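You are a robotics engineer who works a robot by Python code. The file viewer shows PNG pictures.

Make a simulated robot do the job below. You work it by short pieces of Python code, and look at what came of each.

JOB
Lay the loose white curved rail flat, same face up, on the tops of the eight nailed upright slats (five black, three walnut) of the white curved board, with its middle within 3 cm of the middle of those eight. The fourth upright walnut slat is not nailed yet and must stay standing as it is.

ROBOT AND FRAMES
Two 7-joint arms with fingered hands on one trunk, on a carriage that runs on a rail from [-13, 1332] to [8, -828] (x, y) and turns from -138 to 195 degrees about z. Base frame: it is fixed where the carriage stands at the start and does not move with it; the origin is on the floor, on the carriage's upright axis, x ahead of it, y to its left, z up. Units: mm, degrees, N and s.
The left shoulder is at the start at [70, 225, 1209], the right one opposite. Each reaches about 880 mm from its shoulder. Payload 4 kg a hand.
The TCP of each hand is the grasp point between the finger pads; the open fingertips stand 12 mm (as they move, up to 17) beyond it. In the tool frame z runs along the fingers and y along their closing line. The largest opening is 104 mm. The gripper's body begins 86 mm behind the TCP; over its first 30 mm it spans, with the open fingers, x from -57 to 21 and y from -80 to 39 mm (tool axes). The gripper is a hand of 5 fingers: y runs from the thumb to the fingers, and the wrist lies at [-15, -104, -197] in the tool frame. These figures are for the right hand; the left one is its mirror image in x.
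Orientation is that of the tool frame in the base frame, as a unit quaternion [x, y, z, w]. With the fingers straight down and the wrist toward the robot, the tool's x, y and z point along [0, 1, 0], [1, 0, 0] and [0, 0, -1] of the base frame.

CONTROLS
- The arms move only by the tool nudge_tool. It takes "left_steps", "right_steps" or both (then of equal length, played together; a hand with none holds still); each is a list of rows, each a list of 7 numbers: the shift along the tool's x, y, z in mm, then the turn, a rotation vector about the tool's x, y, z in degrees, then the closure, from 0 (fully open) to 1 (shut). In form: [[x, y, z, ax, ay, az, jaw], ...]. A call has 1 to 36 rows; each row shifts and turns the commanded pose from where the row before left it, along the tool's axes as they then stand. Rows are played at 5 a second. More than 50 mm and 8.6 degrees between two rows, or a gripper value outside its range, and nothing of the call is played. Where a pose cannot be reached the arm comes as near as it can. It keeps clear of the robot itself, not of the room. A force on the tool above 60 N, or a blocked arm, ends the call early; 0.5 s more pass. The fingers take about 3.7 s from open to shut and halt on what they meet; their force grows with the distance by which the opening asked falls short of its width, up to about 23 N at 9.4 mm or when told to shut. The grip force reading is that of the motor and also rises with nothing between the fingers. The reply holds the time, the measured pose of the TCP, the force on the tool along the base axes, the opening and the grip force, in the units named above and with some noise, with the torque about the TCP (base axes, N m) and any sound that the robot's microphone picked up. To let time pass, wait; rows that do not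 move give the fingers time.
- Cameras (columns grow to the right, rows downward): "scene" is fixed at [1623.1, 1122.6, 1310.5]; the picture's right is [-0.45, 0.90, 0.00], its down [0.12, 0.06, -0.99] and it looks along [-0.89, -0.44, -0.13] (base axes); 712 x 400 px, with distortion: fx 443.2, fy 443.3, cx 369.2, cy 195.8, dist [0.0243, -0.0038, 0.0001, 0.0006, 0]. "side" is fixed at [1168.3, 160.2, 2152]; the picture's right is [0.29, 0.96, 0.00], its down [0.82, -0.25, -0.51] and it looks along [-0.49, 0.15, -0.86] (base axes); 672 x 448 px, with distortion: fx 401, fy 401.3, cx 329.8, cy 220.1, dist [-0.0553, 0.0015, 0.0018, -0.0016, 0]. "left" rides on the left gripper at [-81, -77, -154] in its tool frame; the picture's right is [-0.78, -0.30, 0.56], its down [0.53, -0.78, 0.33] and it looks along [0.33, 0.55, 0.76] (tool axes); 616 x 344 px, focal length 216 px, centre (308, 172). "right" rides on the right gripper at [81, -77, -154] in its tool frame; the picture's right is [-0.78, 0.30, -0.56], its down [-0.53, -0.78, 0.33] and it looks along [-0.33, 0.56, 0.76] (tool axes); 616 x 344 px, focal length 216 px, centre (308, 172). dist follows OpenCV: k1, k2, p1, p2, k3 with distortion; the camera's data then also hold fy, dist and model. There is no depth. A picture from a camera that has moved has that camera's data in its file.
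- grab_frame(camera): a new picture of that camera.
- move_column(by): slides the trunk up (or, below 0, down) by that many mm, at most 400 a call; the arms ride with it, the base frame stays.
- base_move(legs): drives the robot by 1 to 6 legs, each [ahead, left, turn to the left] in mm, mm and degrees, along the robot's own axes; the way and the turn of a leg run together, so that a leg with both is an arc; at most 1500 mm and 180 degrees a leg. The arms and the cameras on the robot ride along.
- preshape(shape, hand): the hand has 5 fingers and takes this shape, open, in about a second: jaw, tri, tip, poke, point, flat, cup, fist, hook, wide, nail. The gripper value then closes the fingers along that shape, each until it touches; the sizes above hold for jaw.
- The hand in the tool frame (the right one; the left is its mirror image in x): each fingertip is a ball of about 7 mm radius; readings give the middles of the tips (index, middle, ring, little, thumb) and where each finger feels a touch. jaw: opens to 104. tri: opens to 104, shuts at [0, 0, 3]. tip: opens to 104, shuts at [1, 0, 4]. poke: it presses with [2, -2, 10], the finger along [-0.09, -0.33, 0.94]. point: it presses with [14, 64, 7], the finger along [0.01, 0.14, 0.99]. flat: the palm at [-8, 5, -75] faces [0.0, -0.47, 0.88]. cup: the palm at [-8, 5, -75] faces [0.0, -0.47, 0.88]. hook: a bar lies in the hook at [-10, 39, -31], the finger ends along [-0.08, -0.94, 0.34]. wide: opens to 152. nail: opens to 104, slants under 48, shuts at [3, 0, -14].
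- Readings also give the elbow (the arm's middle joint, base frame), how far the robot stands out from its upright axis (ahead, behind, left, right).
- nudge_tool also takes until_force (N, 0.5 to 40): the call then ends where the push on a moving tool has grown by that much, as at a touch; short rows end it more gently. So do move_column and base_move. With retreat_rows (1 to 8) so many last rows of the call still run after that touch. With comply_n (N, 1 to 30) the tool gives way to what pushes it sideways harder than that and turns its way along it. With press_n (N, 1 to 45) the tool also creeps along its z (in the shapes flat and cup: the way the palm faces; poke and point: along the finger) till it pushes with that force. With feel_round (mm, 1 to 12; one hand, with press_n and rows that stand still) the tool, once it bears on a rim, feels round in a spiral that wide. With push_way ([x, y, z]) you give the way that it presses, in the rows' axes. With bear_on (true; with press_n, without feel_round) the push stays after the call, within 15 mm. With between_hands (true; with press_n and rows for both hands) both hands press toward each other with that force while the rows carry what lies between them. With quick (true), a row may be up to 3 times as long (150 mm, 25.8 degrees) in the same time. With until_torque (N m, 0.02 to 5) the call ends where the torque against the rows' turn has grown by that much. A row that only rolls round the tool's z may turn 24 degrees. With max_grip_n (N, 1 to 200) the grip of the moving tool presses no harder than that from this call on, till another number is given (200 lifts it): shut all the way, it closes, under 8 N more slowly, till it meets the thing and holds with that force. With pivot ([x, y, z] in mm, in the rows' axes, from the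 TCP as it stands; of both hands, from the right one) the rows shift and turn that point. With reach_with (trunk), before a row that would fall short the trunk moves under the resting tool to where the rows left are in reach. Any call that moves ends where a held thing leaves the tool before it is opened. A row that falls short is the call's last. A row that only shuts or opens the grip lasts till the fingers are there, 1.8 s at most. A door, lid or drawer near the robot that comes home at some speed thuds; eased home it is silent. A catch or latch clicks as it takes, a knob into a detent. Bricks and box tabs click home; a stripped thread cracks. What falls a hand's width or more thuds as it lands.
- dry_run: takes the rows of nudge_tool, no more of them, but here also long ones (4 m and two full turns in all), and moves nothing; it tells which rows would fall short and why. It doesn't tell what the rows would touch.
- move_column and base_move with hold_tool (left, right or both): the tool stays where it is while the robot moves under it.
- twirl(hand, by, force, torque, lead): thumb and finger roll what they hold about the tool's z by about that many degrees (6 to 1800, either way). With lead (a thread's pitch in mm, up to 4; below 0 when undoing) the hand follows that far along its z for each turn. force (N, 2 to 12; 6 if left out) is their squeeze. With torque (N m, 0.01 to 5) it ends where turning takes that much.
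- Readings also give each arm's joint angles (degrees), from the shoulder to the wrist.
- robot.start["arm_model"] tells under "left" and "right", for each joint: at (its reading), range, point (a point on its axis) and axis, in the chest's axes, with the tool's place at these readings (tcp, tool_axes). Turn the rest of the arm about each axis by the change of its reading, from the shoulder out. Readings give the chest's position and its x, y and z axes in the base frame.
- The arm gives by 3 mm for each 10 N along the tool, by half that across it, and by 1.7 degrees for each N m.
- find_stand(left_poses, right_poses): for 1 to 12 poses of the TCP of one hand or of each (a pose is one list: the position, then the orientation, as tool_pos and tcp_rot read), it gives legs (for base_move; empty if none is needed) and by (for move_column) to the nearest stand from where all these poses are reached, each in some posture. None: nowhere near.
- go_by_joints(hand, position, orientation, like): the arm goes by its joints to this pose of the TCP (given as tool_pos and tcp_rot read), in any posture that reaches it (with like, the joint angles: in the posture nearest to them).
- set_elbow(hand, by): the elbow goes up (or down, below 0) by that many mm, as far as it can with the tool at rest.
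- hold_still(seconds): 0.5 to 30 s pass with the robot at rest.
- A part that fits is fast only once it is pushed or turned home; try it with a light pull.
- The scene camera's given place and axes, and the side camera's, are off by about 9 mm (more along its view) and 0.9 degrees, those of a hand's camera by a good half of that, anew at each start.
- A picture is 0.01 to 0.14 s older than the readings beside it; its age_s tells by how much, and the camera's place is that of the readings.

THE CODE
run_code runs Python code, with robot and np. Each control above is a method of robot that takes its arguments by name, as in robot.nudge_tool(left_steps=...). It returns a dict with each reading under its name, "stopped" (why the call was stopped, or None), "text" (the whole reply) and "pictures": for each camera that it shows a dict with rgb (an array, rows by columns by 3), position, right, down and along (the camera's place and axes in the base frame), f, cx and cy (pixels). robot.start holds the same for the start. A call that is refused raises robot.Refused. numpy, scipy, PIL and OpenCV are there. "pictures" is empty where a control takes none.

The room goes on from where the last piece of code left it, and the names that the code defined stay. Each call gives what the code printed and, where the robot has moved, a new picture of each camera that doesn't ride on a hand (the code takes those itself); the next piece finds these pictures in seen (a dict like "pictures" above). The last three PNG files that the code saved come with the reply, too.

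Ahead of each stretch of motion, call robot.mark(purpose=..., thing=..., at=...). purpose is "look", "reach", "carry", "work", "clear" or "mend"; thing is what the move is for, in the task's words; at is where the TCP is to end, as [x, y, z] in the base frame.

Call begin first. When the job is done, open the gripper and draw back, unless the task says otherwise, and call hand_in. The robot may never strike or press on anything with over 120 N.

Request:
begin()

```text
The code runs in /workdir/runs/start0.
t: 0.0
left_tool_pos: [540.9, 179.2, 1062.1]
left_tcp_rot: [0.707, 0.707, 0.0, 0.0]
left_contact_force: [1.8, 0.1, 1.1]
left_torque: [-0.01, -0.02, -0.01]
left_opening: 103.8
left_grasp_force: 0.1
left_shape: jaw
left_fingertips: [[-5.3, 57.4, 3.2], [10.9, 58.7, 4.1], [27.6, 60.0, 0.1], [43.2, 56.5, -19.3], [0.2, -59.3, 3.1]]
left_joint angles: [53.8, 33.6, -34.0, 118.7, 39.6, -109.5, 45.7]
left_elbow: [314.1, 403.5, 1053.2]
right_tool_pos: [582.9, -223.8, 1155.0]
right_tcp_rot: [0.707, 0.708, -0.001, 0.0]
right_contact_force: [-0.1, -0.7, 0.5]
right_torque: [-0.02, 0.05, -0.01]
right_opening: 103.8
right_grasp_force: 0.0
right_shape: jaw
right_fingertips: [[6.6, 57.3, 3.2], [-10.8, 59.3, 4.7], [-28.1, 59.0, 1.3], [-43.3, 56.8, -18.8], [-0.1, -59.1, 2.2]]
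right_joint angles: [85.7, 48.0, -58.7, 105.1, -115.8, 95.0, -131.5]
right_elbow: [309.9, -468.6, 1203.4]
trunk travel left (down, up): [-704.0, 236.0]
robot x, y, heading: [-0.4, -4.0, 0.0]
stands out: [659.0, 228.0, 1553.0, 1049.0]
chest position: [0.7, 0.3, 1209.4]
chest axes: [[1.0, 0.0, 0.0], [0.0, 1.0, 0.0], [0.0, 0.0, 1.0]]
at 0 s; pictures: scene, side
```

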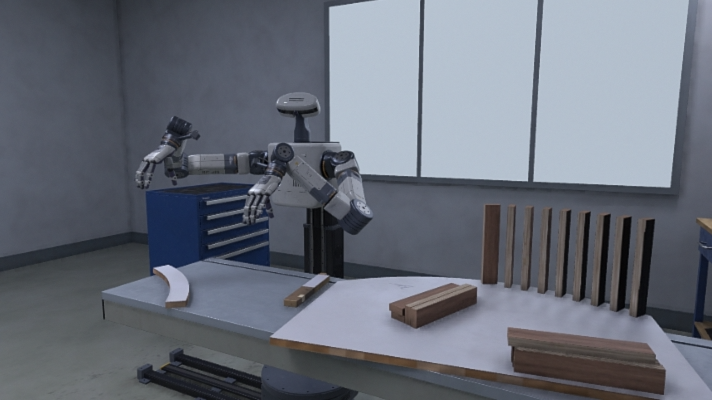

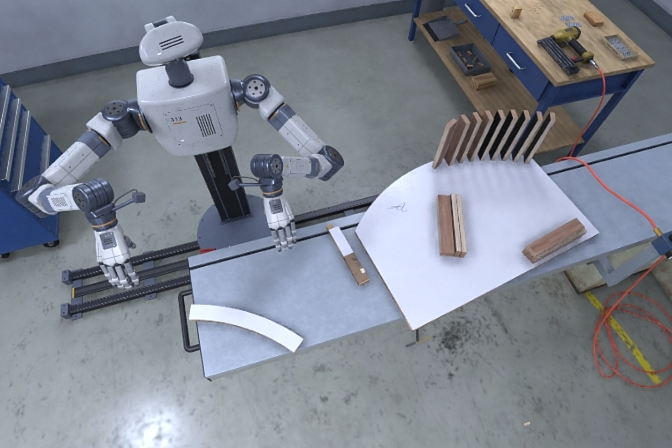

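```python
import cv2, json
from PIL import Image
print(robot.start.keys())
P=robot.start['pictures']
for k,v in P.items():
    print(k,{a:(b if a!='rgb' else b.shape) for a,b in v.items()})
print(robot.start['arm_model'])
def crop(p,box,s,name):
    im=p['rgb'] if isinstance(p,dict) else p
    x0,y0,x1,y1=box
    c=cv2.resize(np.ascontiguousarray(im[y0:y1,x0:x1]),None,fx=s,fy=s,interpolation=cv2.INTER_CUBIC)
    Image.fromarray(c).save(name)
crop(P['side'],(410,90,590,190),7,'a.png')
crop(P['scene'],(460,190,680,330),6,'b.png')
crop(P['side'],(170,280,330,380),7,'c.png')
```

```text
dict_keys(['stopped', 'text', 't', 'left_tool_pos', 'left_tcp_rot', 'left_contact_force', 'left_torque', 'left_opening', 'left_grasp_force', 'left_shape', 'left_fingertips', 'left_joint angles', 'left_elbow', 'right_tool_pos', 'right_tcp_rot', 'right_contact_force', 'right_torque', 'right_opening', 'right_grasp_force', 'right_shape', 'right_fingertips', 'right_joint angles', 'right_elbow', 'trunk travel left (down, up)', 'robot x, y, heading', 'stands out', 'chest position', 'chest axes', 'pictures', 'arm_model'])
scene {'position': array([1623.1, 1122.6, 1310.5]), 'right': array([-0.446,  0.895,  0.   ]), 'down': array([ 0.1164,  0.058 , -0.9915]), 'along': array([-0.8874, -0.4422, -0.13  ]), 'f': 443.2, 'cx': 369.2, 'cy': 195.8, 'fy': 443.3, 'dist': array([ 0.0243, -0.0038,  0.0001,  0.0006,  0.    ]), 'model': 'radial', 'age_s': 0.015, 'rgb': (400, 712, 3)}
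right {'position': array([ 506.9, -143.2, 1310.7]), 'right': array([ 0.2971, -0.7764,  0.5558]), 'down': array([-0.778 , -0.5343, -0.3306]), 'along': array([ 0.5536, -0.3342, -0.7628]), 'f': 216.0, 'cx': 308.0, 'cy': 172.0, 'age_s': 0.023, 'rgb': (344, 616, 3)}
left {'position': array([ 464.3,   98.5, 1215.5]), 'right': array([-0.2938, -0.777 , -0.5566]), 'down': array([-0.7785,  0.5325, -0.3323]), 'along': array([ 0.5545,  0.3357, -0.7614]), 'f': 216.0, 'cx': 308.0, 'cy': 172.0, 'age_s': 0.03, 'rgb': (344, 616, 3)}
side {'position': array([1168.3,  160.2, 2152. ]), 'right': array([0.2856, 0.9583, 0.    ]), 'down': array([ 0.8227, -0.2452, -0.5129]), 'along': array([-0.4915,  0.1465, -0.8584]), 'f': 401.0, 'cx': 329.8, 'cy': 220.1, 'fy': 401.3, 'dist': array([-0.0553,  0.0015,  0.0018, -0.0016,  0.    ]), 'model': 'radial', 'age_s': 0.015, 'rgb': (448, 672, 3)}
{'left': {'at': [53.79, 33.55, -34.0, 118.65, 39.55, -109.5, 45.68], 'range': [[-66.0, 170.0], [-23.0, 147.0], [-147.0, 147.0], [2.0, 144.0], [-164.0, 164.0], [-115.0, 115.0], [-172.0, 172.0]], 'point': [[70.0, 155.0, 0.0], [70.0, 225.0, 0.0], [138.6, 281.4, -50.2], [313.4, 403.6, -157.7], [365.7, 339.8, -93.8], [436.6, 193.1, 50.5], [469.7, 193.2, 6.5]], 'axis': [[0.0, -1.0, 0.0], [0.5908, 0.0, 0.8068], [-0.6724, -0.5527, 0.4924], [0.0393, -0.6909, -0.7218], [-0.3262, 0.674, -0.6629], [-0.5711, -0.6993, -0.4299], [-0.6012, -0.0003, 0.7991]], 'slides': [False, False, False, False, False, False, False], 'tcp': [541.0, 178.2, -146.9], 'tool_axes': [[-0.0008, 1.0, -0.0003], [1.0, 0.0008, -0.0007], [-0.0007, -0.0003, -1.0]]}, 'right': {'at': [85.66, 47.95, -58.71, 105.07, -115.84, 94.98, -131.52], 'range': [[-66.0, 170.0], [-23.0, 147.0], [-147.0, 147.0], [2.0, 144.0], [-164.0, 164.0], [-115.0, 115.0], [-172.0, 172.0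]], 'point': [[70.0, -155.0, 0.0], [70.0, -225.0, 0.0], [138.1, -300.8, -5.2], [310.5, -466.0, -7.8], [375.5, -401.1, 41.5], [479.0, -238.8, 143.1], [512.1, -238.8, 99.1]], 'axis': [[0.0, -1.0, 0.0], [-0.0756, 0.0, -0.9971], [0.6678, -0.7426, -0.0506], [-0.32, -0.3478, 0.8813], [0.4754, 0.7457, 0.4669], [-0.5981, 0.6631, -0.45], [0.6015, 0.0003, -0.7989]], 'slides': [False, False, False, False, False, False, False], 'tcp': [583.3, -223.7, -54.2], 'tool_axes': [[0.0, 1.0, 0.0004], [1.0, 0.0, -0.0004], [-0.0004, 0.0004, -1.0]]}}
at 0 s; pictures: a.png, b.png, c.png
```

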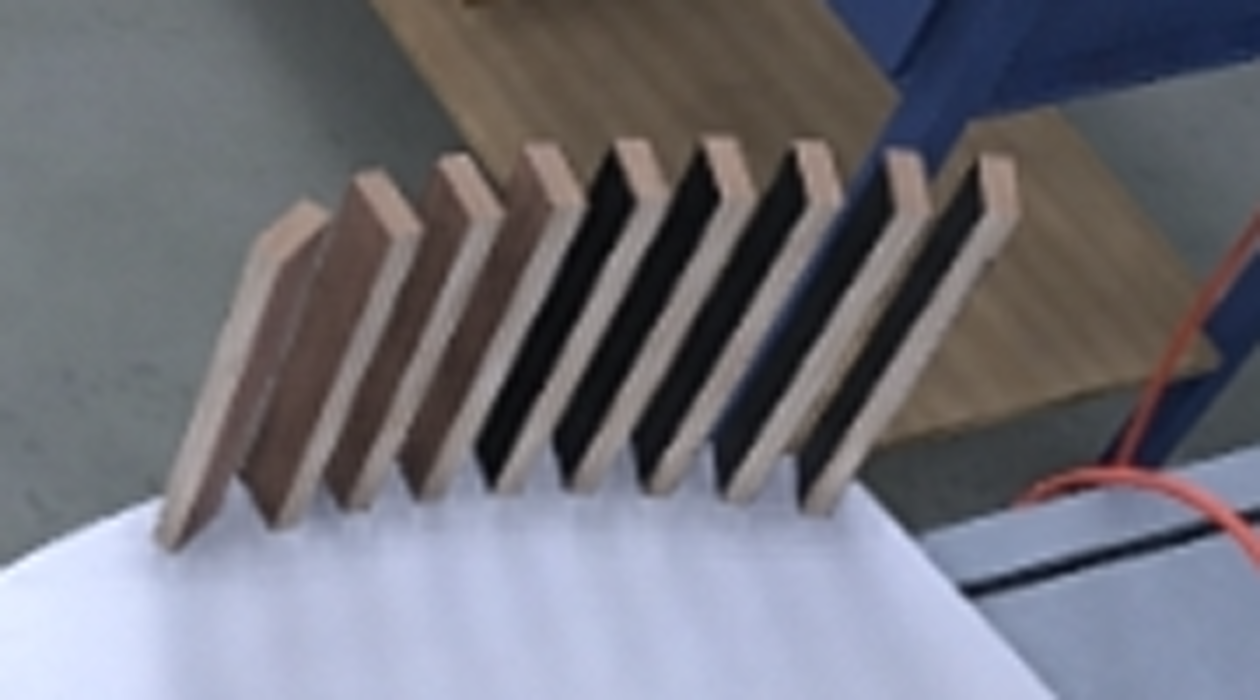

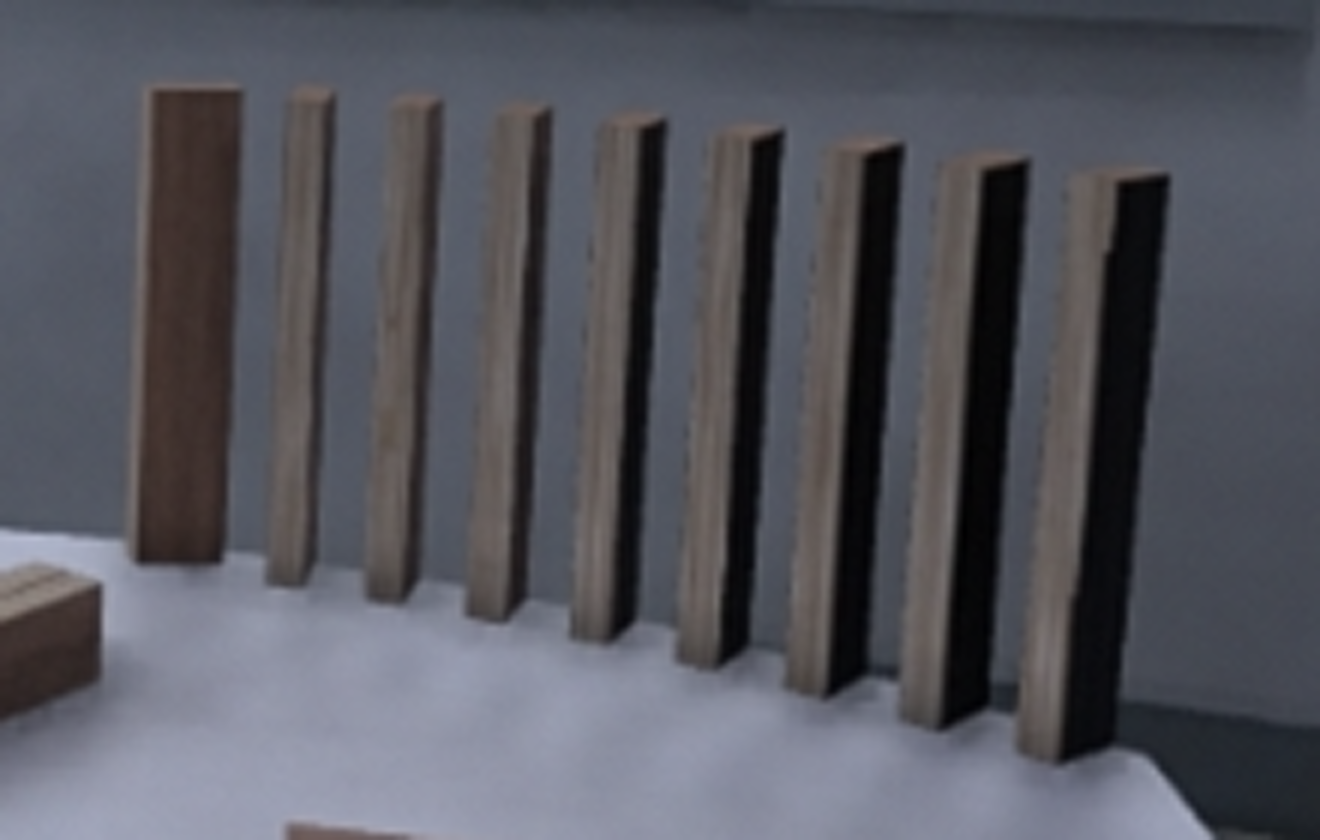

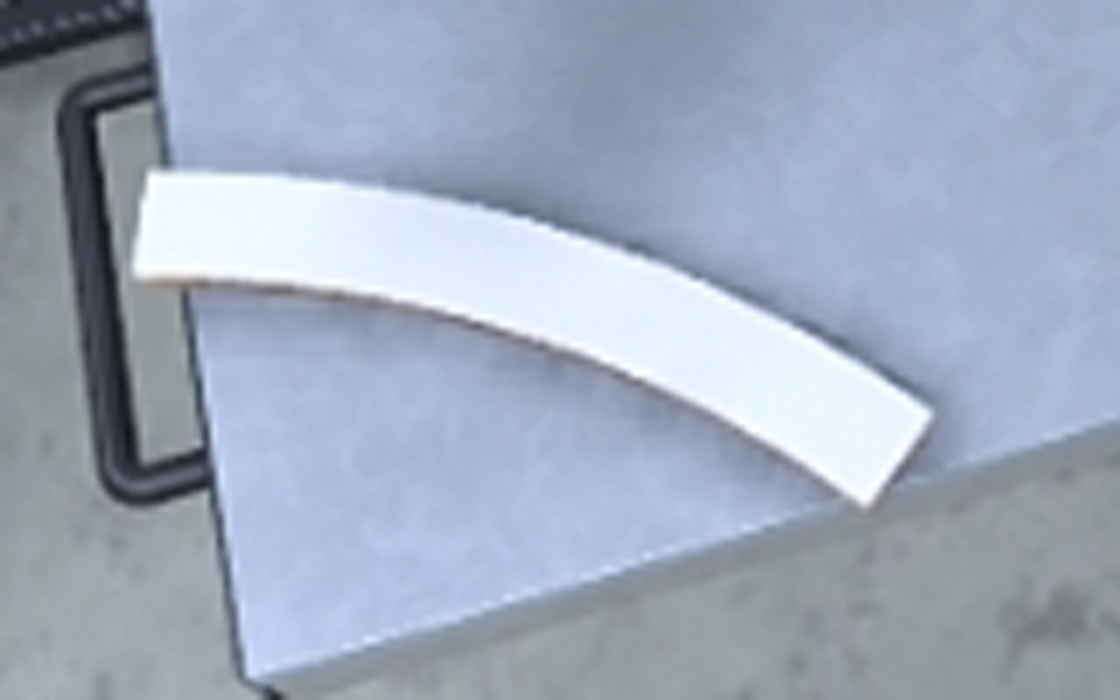

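```python
crop(P['right'],(0,0,616,344),2,'a.png')
crop(P['left'],(0,0,616,344),2,'b.png')
crop(P['scene'],(90,240,250,330),8,'c.png')
```

```text
at 0 s; pictures: a.png, b.png, c.png
```

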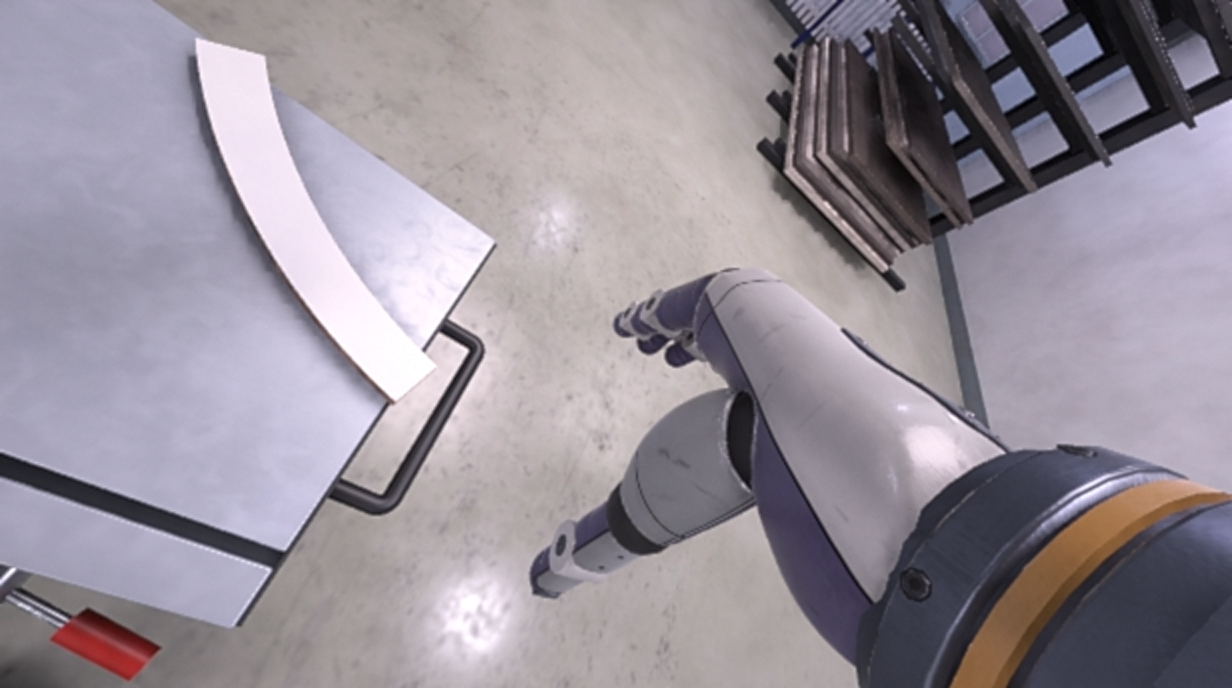

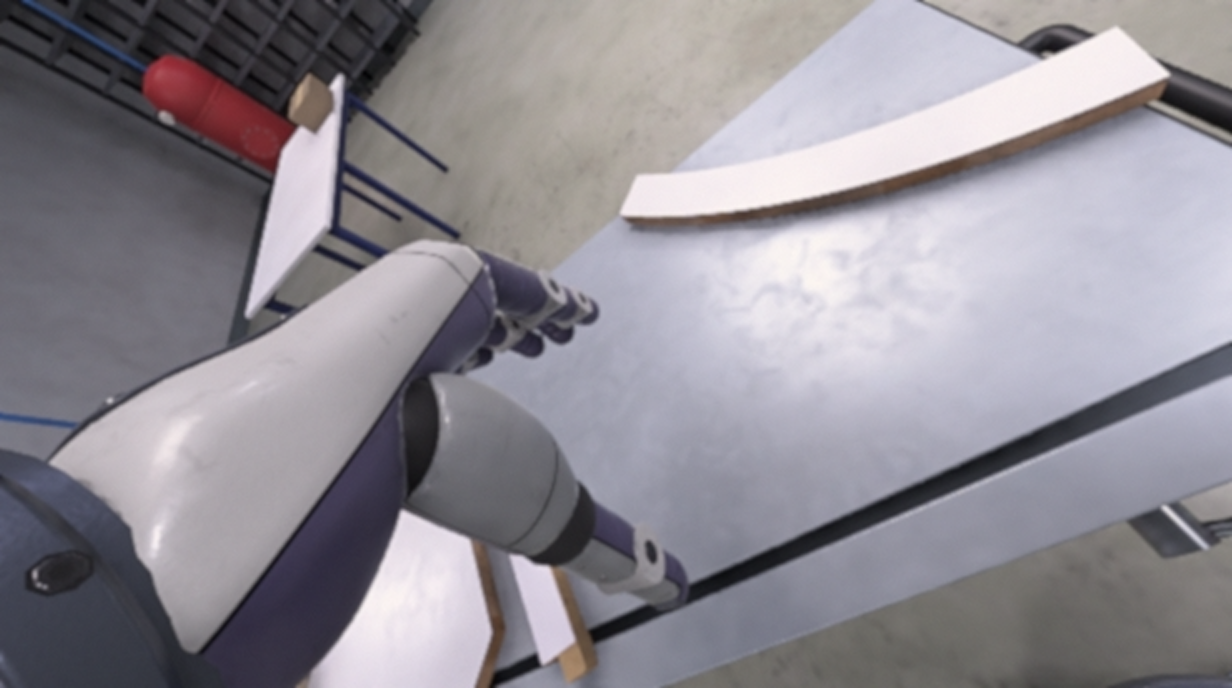

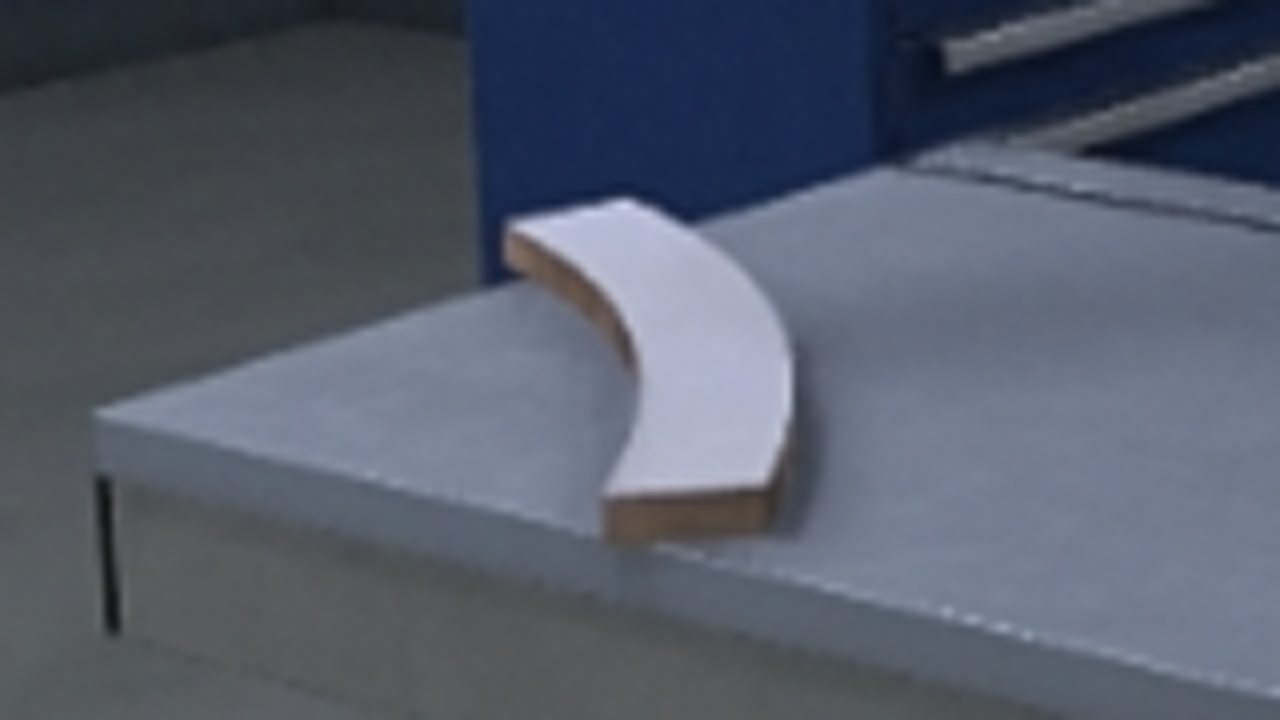

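```python
from scipy.spatial.transform import Rotation as Rot
from scipy.optimize import least_squares
def grab(cam,n=4):
    ps=[robot.grab_frame(camera=cam)['pictures'][cam] for i in range(n)]
    p=dict(ps[0]); p['rgb']=np.mean([q['rgb'].astype(float) for q in ps],0).round().astype(np.uint8)
    for k in ('position','right','down','along'): p[k]=np.mean([q[k] for q in ps],0)
    return p
def camR(p):
    M=np.array([p['right'],p['down'],p['along']]).T
    u,s,vt=np.linalg.svd(M); return u@vt
def K(p): return np.array([[p['f'],0,p['cx']],[0,p.get('fy',p['f']),p['cy']],[0,0,1.]])
def proj(p,X):
    X=np.atleast_2d(X).astype(float); Xc=(X-p['position'])@camR(p)
    uv,_=cv2.projectPoints(Xc.reshape(-1,1,3),np.zeros(3),np.zeros(3),K(p),np.array(p.get('dist',np.zeros(5)),float))
    return uv.reshape(-1,2)
def ray(p,uv):
    uv=np.atleast_2d(uv).astype(float)
    n=cv2.undistortPoints(uv.reshape(-1,1,2),K(p),np.array(p.get('dist',np.zeros(5)),float)).reshape(-1,2)
    d=np.c_[n,np.ones(len(n))]@camR(p).T
    return d/np.linalg.norm(d,axis=1)[:,None]
def onz(p,uv,z):
    d=ray(p,uv); return p['position']+d*((z-p['position'][2])/d[:,2])[:,None]
def tri(obs):
    A=np.zeros((3,3));b=np.zeros(3)
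    for p,uv in obs:
        d=ray(p,uv)[0];M=np.eye(3)-np.outer(d,d);A+=M;b+=M@p['position']
    X=np.linalg.solve(A,b)
    return X,[np.round(proj(p,X)[0]-uv,1) for p,uv in obs]
def cp(X,Y,x0,y0,s): return np.array([x0+(X+.5)/s-.5,y0+(Y+.5)/s-.5])
Q={c:grab(c,5) for c in ('scene','side','left','right')}
sd=lambda X,Y:cp(X,Y,170,280,7); sc=lambda X,Y:cp(X,Y,90,240,8); h=lambda X,Y:cp(X,Y,0,0,2)
obs={'A':dict(side=sd(148,172),scene=sc(630,198),right=h(393,401),left=h(1170,76)),
'B':dict(side=sd(133,275),scene=sc(505,224),right=h(437,367),left=h(1117,27)),
'C':dict(side=sd(868,508),scene=sc(604,494),right=h(265,56),left=h(636,175)),
'D':dict(side=sd(934,412),scene=sc(772,485),right=h(196,39),left=h(621,215)),
'T1':dict(side=sd(248,680),scene=sc(93,413),right=h(495,243))}
for k,o in obs.items():
    X,e=tri([(Q[c],uv) for c,uv in o.items()]); print(k,X.round(1),e)
crop(Q['side'],(170,180,440,345),5,'a.png')
crop(Q['scene'],(240,250,500,380),5,'b.png')
crop(Q['side'],(400,90,620,290),6,'c.png')
```

```text
A [ 622.8 -146.   891.9] [array([ 1.9, -0.7]), array([-3.3, -1.8]), array([ 1.6, -0.3]), array([0.3, 9.1])]
B [ 670.9 -159.8  892. ] [array([ 1.6, -0.5]), array([-3.2, -1.9]), array([ 0.8, -1. ]), array([1.9, 8.4])]
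C [865.3 139.8 890.2] [array([ 1.7, -1.1]), array([-3.6, -1.3]), array([-0.8, -3.8]), array([4.1, 3.5])]
D [832.8 177.8 888.3] [array([ 1.5, -0.8]), array([-3.9, -1.2]), array([-1.3, -3.2]), array([3.3, 3.6])]
T1 [ 852.2 -140.   865.5] [array([ 1.4, -1.9]), array([-2.2,  0.3]), array([0.7, 0.5])]
at 0 s; pictures: a.png, b.png, c.png
```

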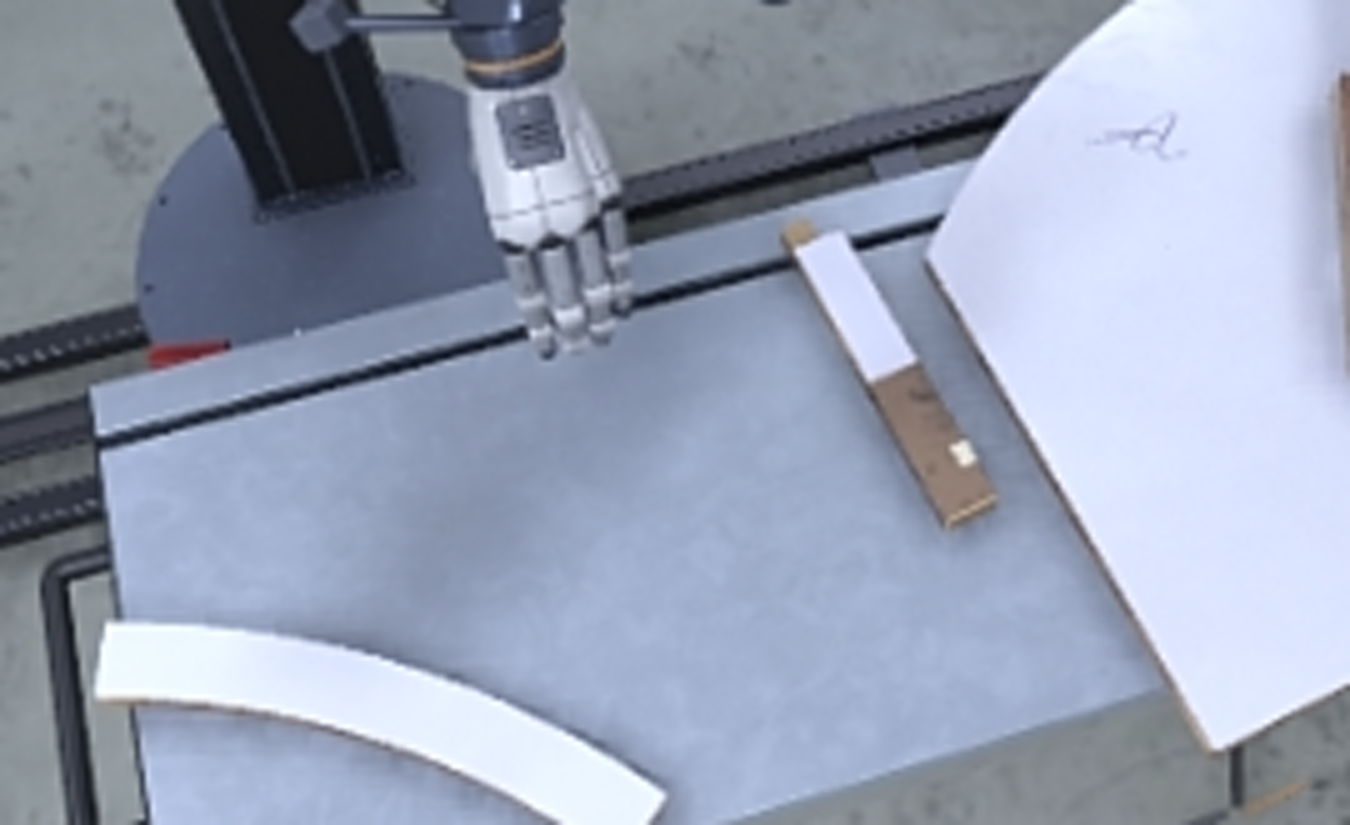

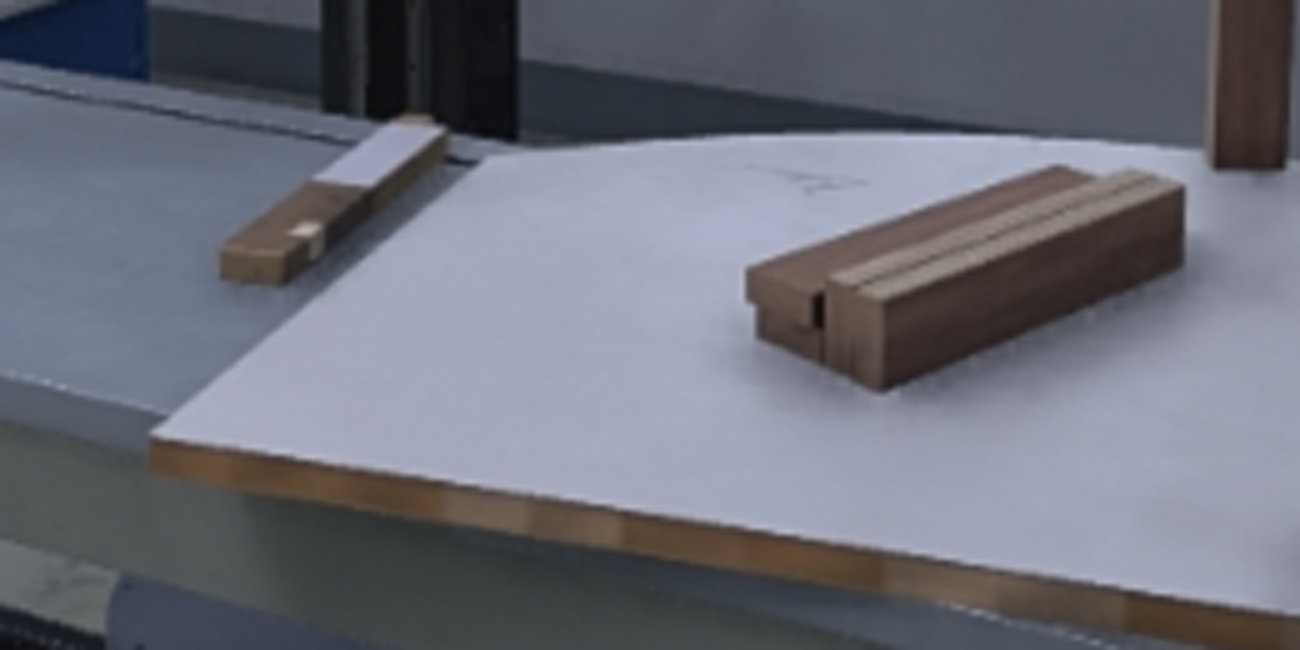

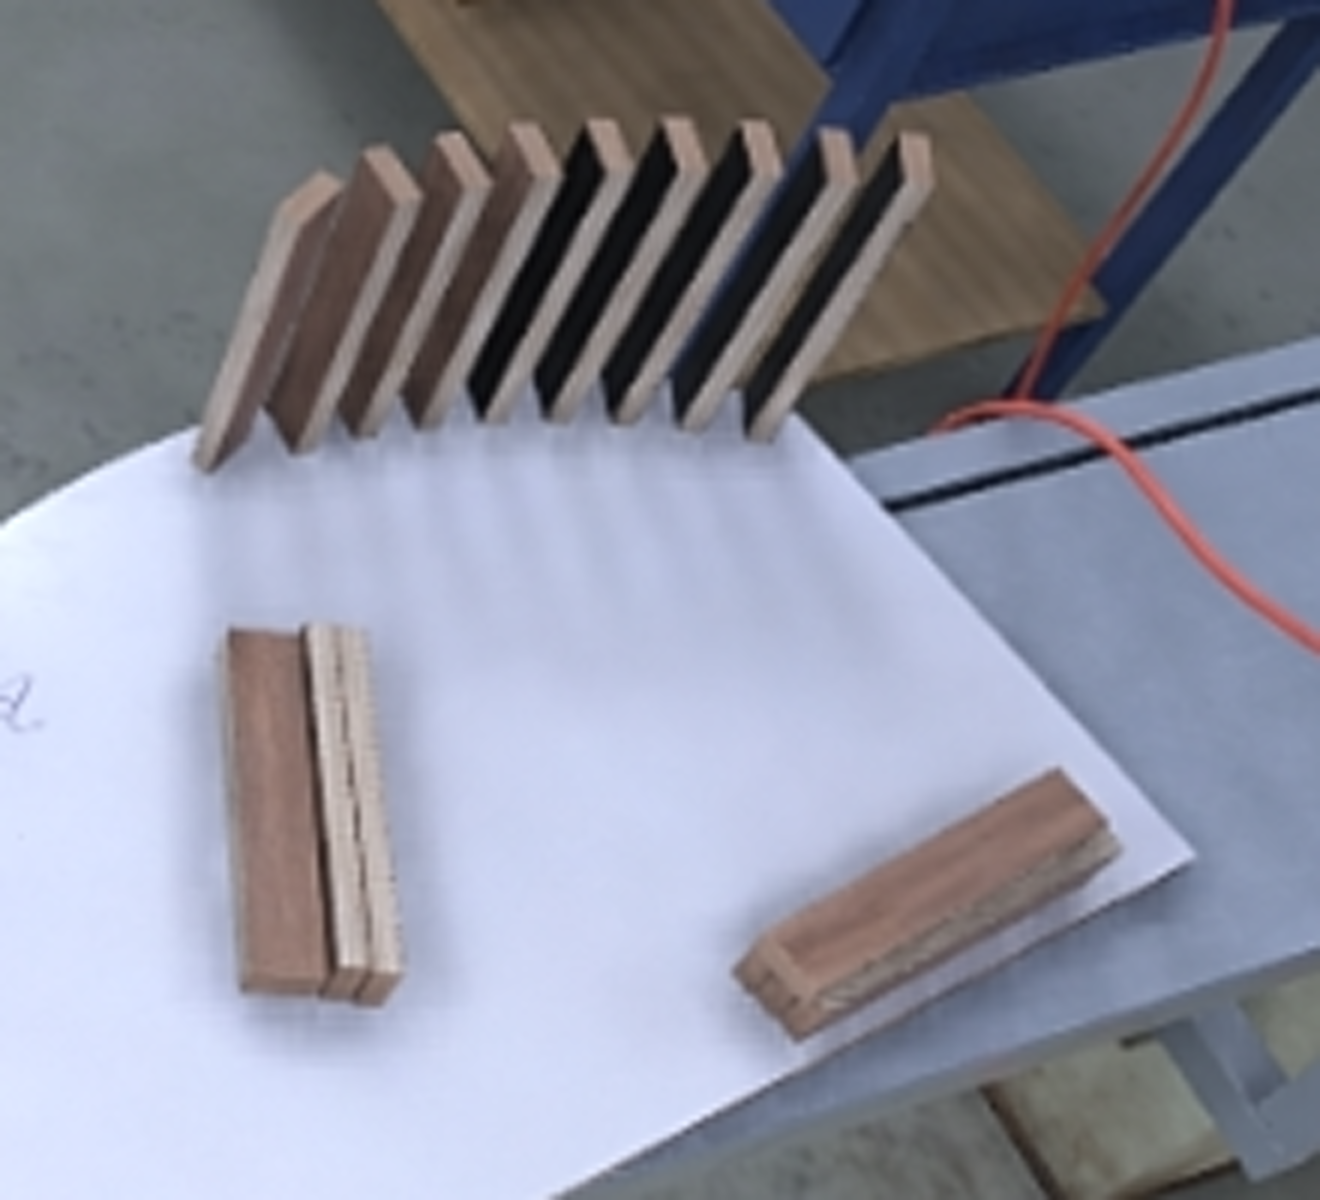

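```python
from PIL import ImageDraw
S=robot.start
def pose(r,hand): return np.array(r[hand+'_tool_pos']),Rot.from_quat(r[hand+'_tcp_rot'])
def tips(r,hand):
    p,R=pose(r,hand); return p+R.apply(np.array(r[hand+'_fingertips']))
def cropo(p,box,s,name,pts=None,lines=None,gain=1):
    x0,y0,x1,y1=box
    c=cv2.resize(np.ascontiguousarray(p['rgb'][y0:y1,x0:x1]),None,fx=s,fy=s,interpolation=cv2.INTER_CUBIC)
    c=np.clip(c.astype(float)*gain,0,255).astype(np.uint8)
    im=Image.fromarray(c);d=ImageDraw.Draw(im)
    f=lambda X:(proj(p,X)-[x0,y0]+.5)*s-.5
    if pts is not None:
        for u,v in f(pts): d.ellipse([u-2,v-2,u+2,v+2],fill=(255,0,0))
    for L in (lines or []):
        d.line([tuple(a) for a in f(L)],fill=(0,255,0),width=1)
    if name: im.save(name)
    return im
def side_by(ims,name):
    W=sum(i.width for i in ims);H=max(i.height for i in ims);o=Image.new('RGB',(W,H));x=0
    for i in ims:o.paste(i,(x,0));x+=i.width
    o.save(name)
pts=np.r_[tips(S,'left'),tips(S,'right'),[Q['left']['position'],Q['right']['position']]]
side_by([cropo(Q['side'],(80,180,160,300),8,None,pts),cropo(Q['side'],(225,150,305,270),8,None,pts)],'a.png')
side_by([cropo(Q['scene'],(125,105,205,200),8,None,pts,gain=1.5),cropo(Q['scene'],(230,140,310,235),8,None,pts,gain=1.5)],'b.png')
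side_by([cropo(Q['left'],(240,110,370,320),5,None,tips(S,'left')),cropo(Q['right'],(245,110,375,320),5,None,tips(S,'right'))],'c.png')
```

```text
at 0 s; pictures: a.png, b.png, c.png
```

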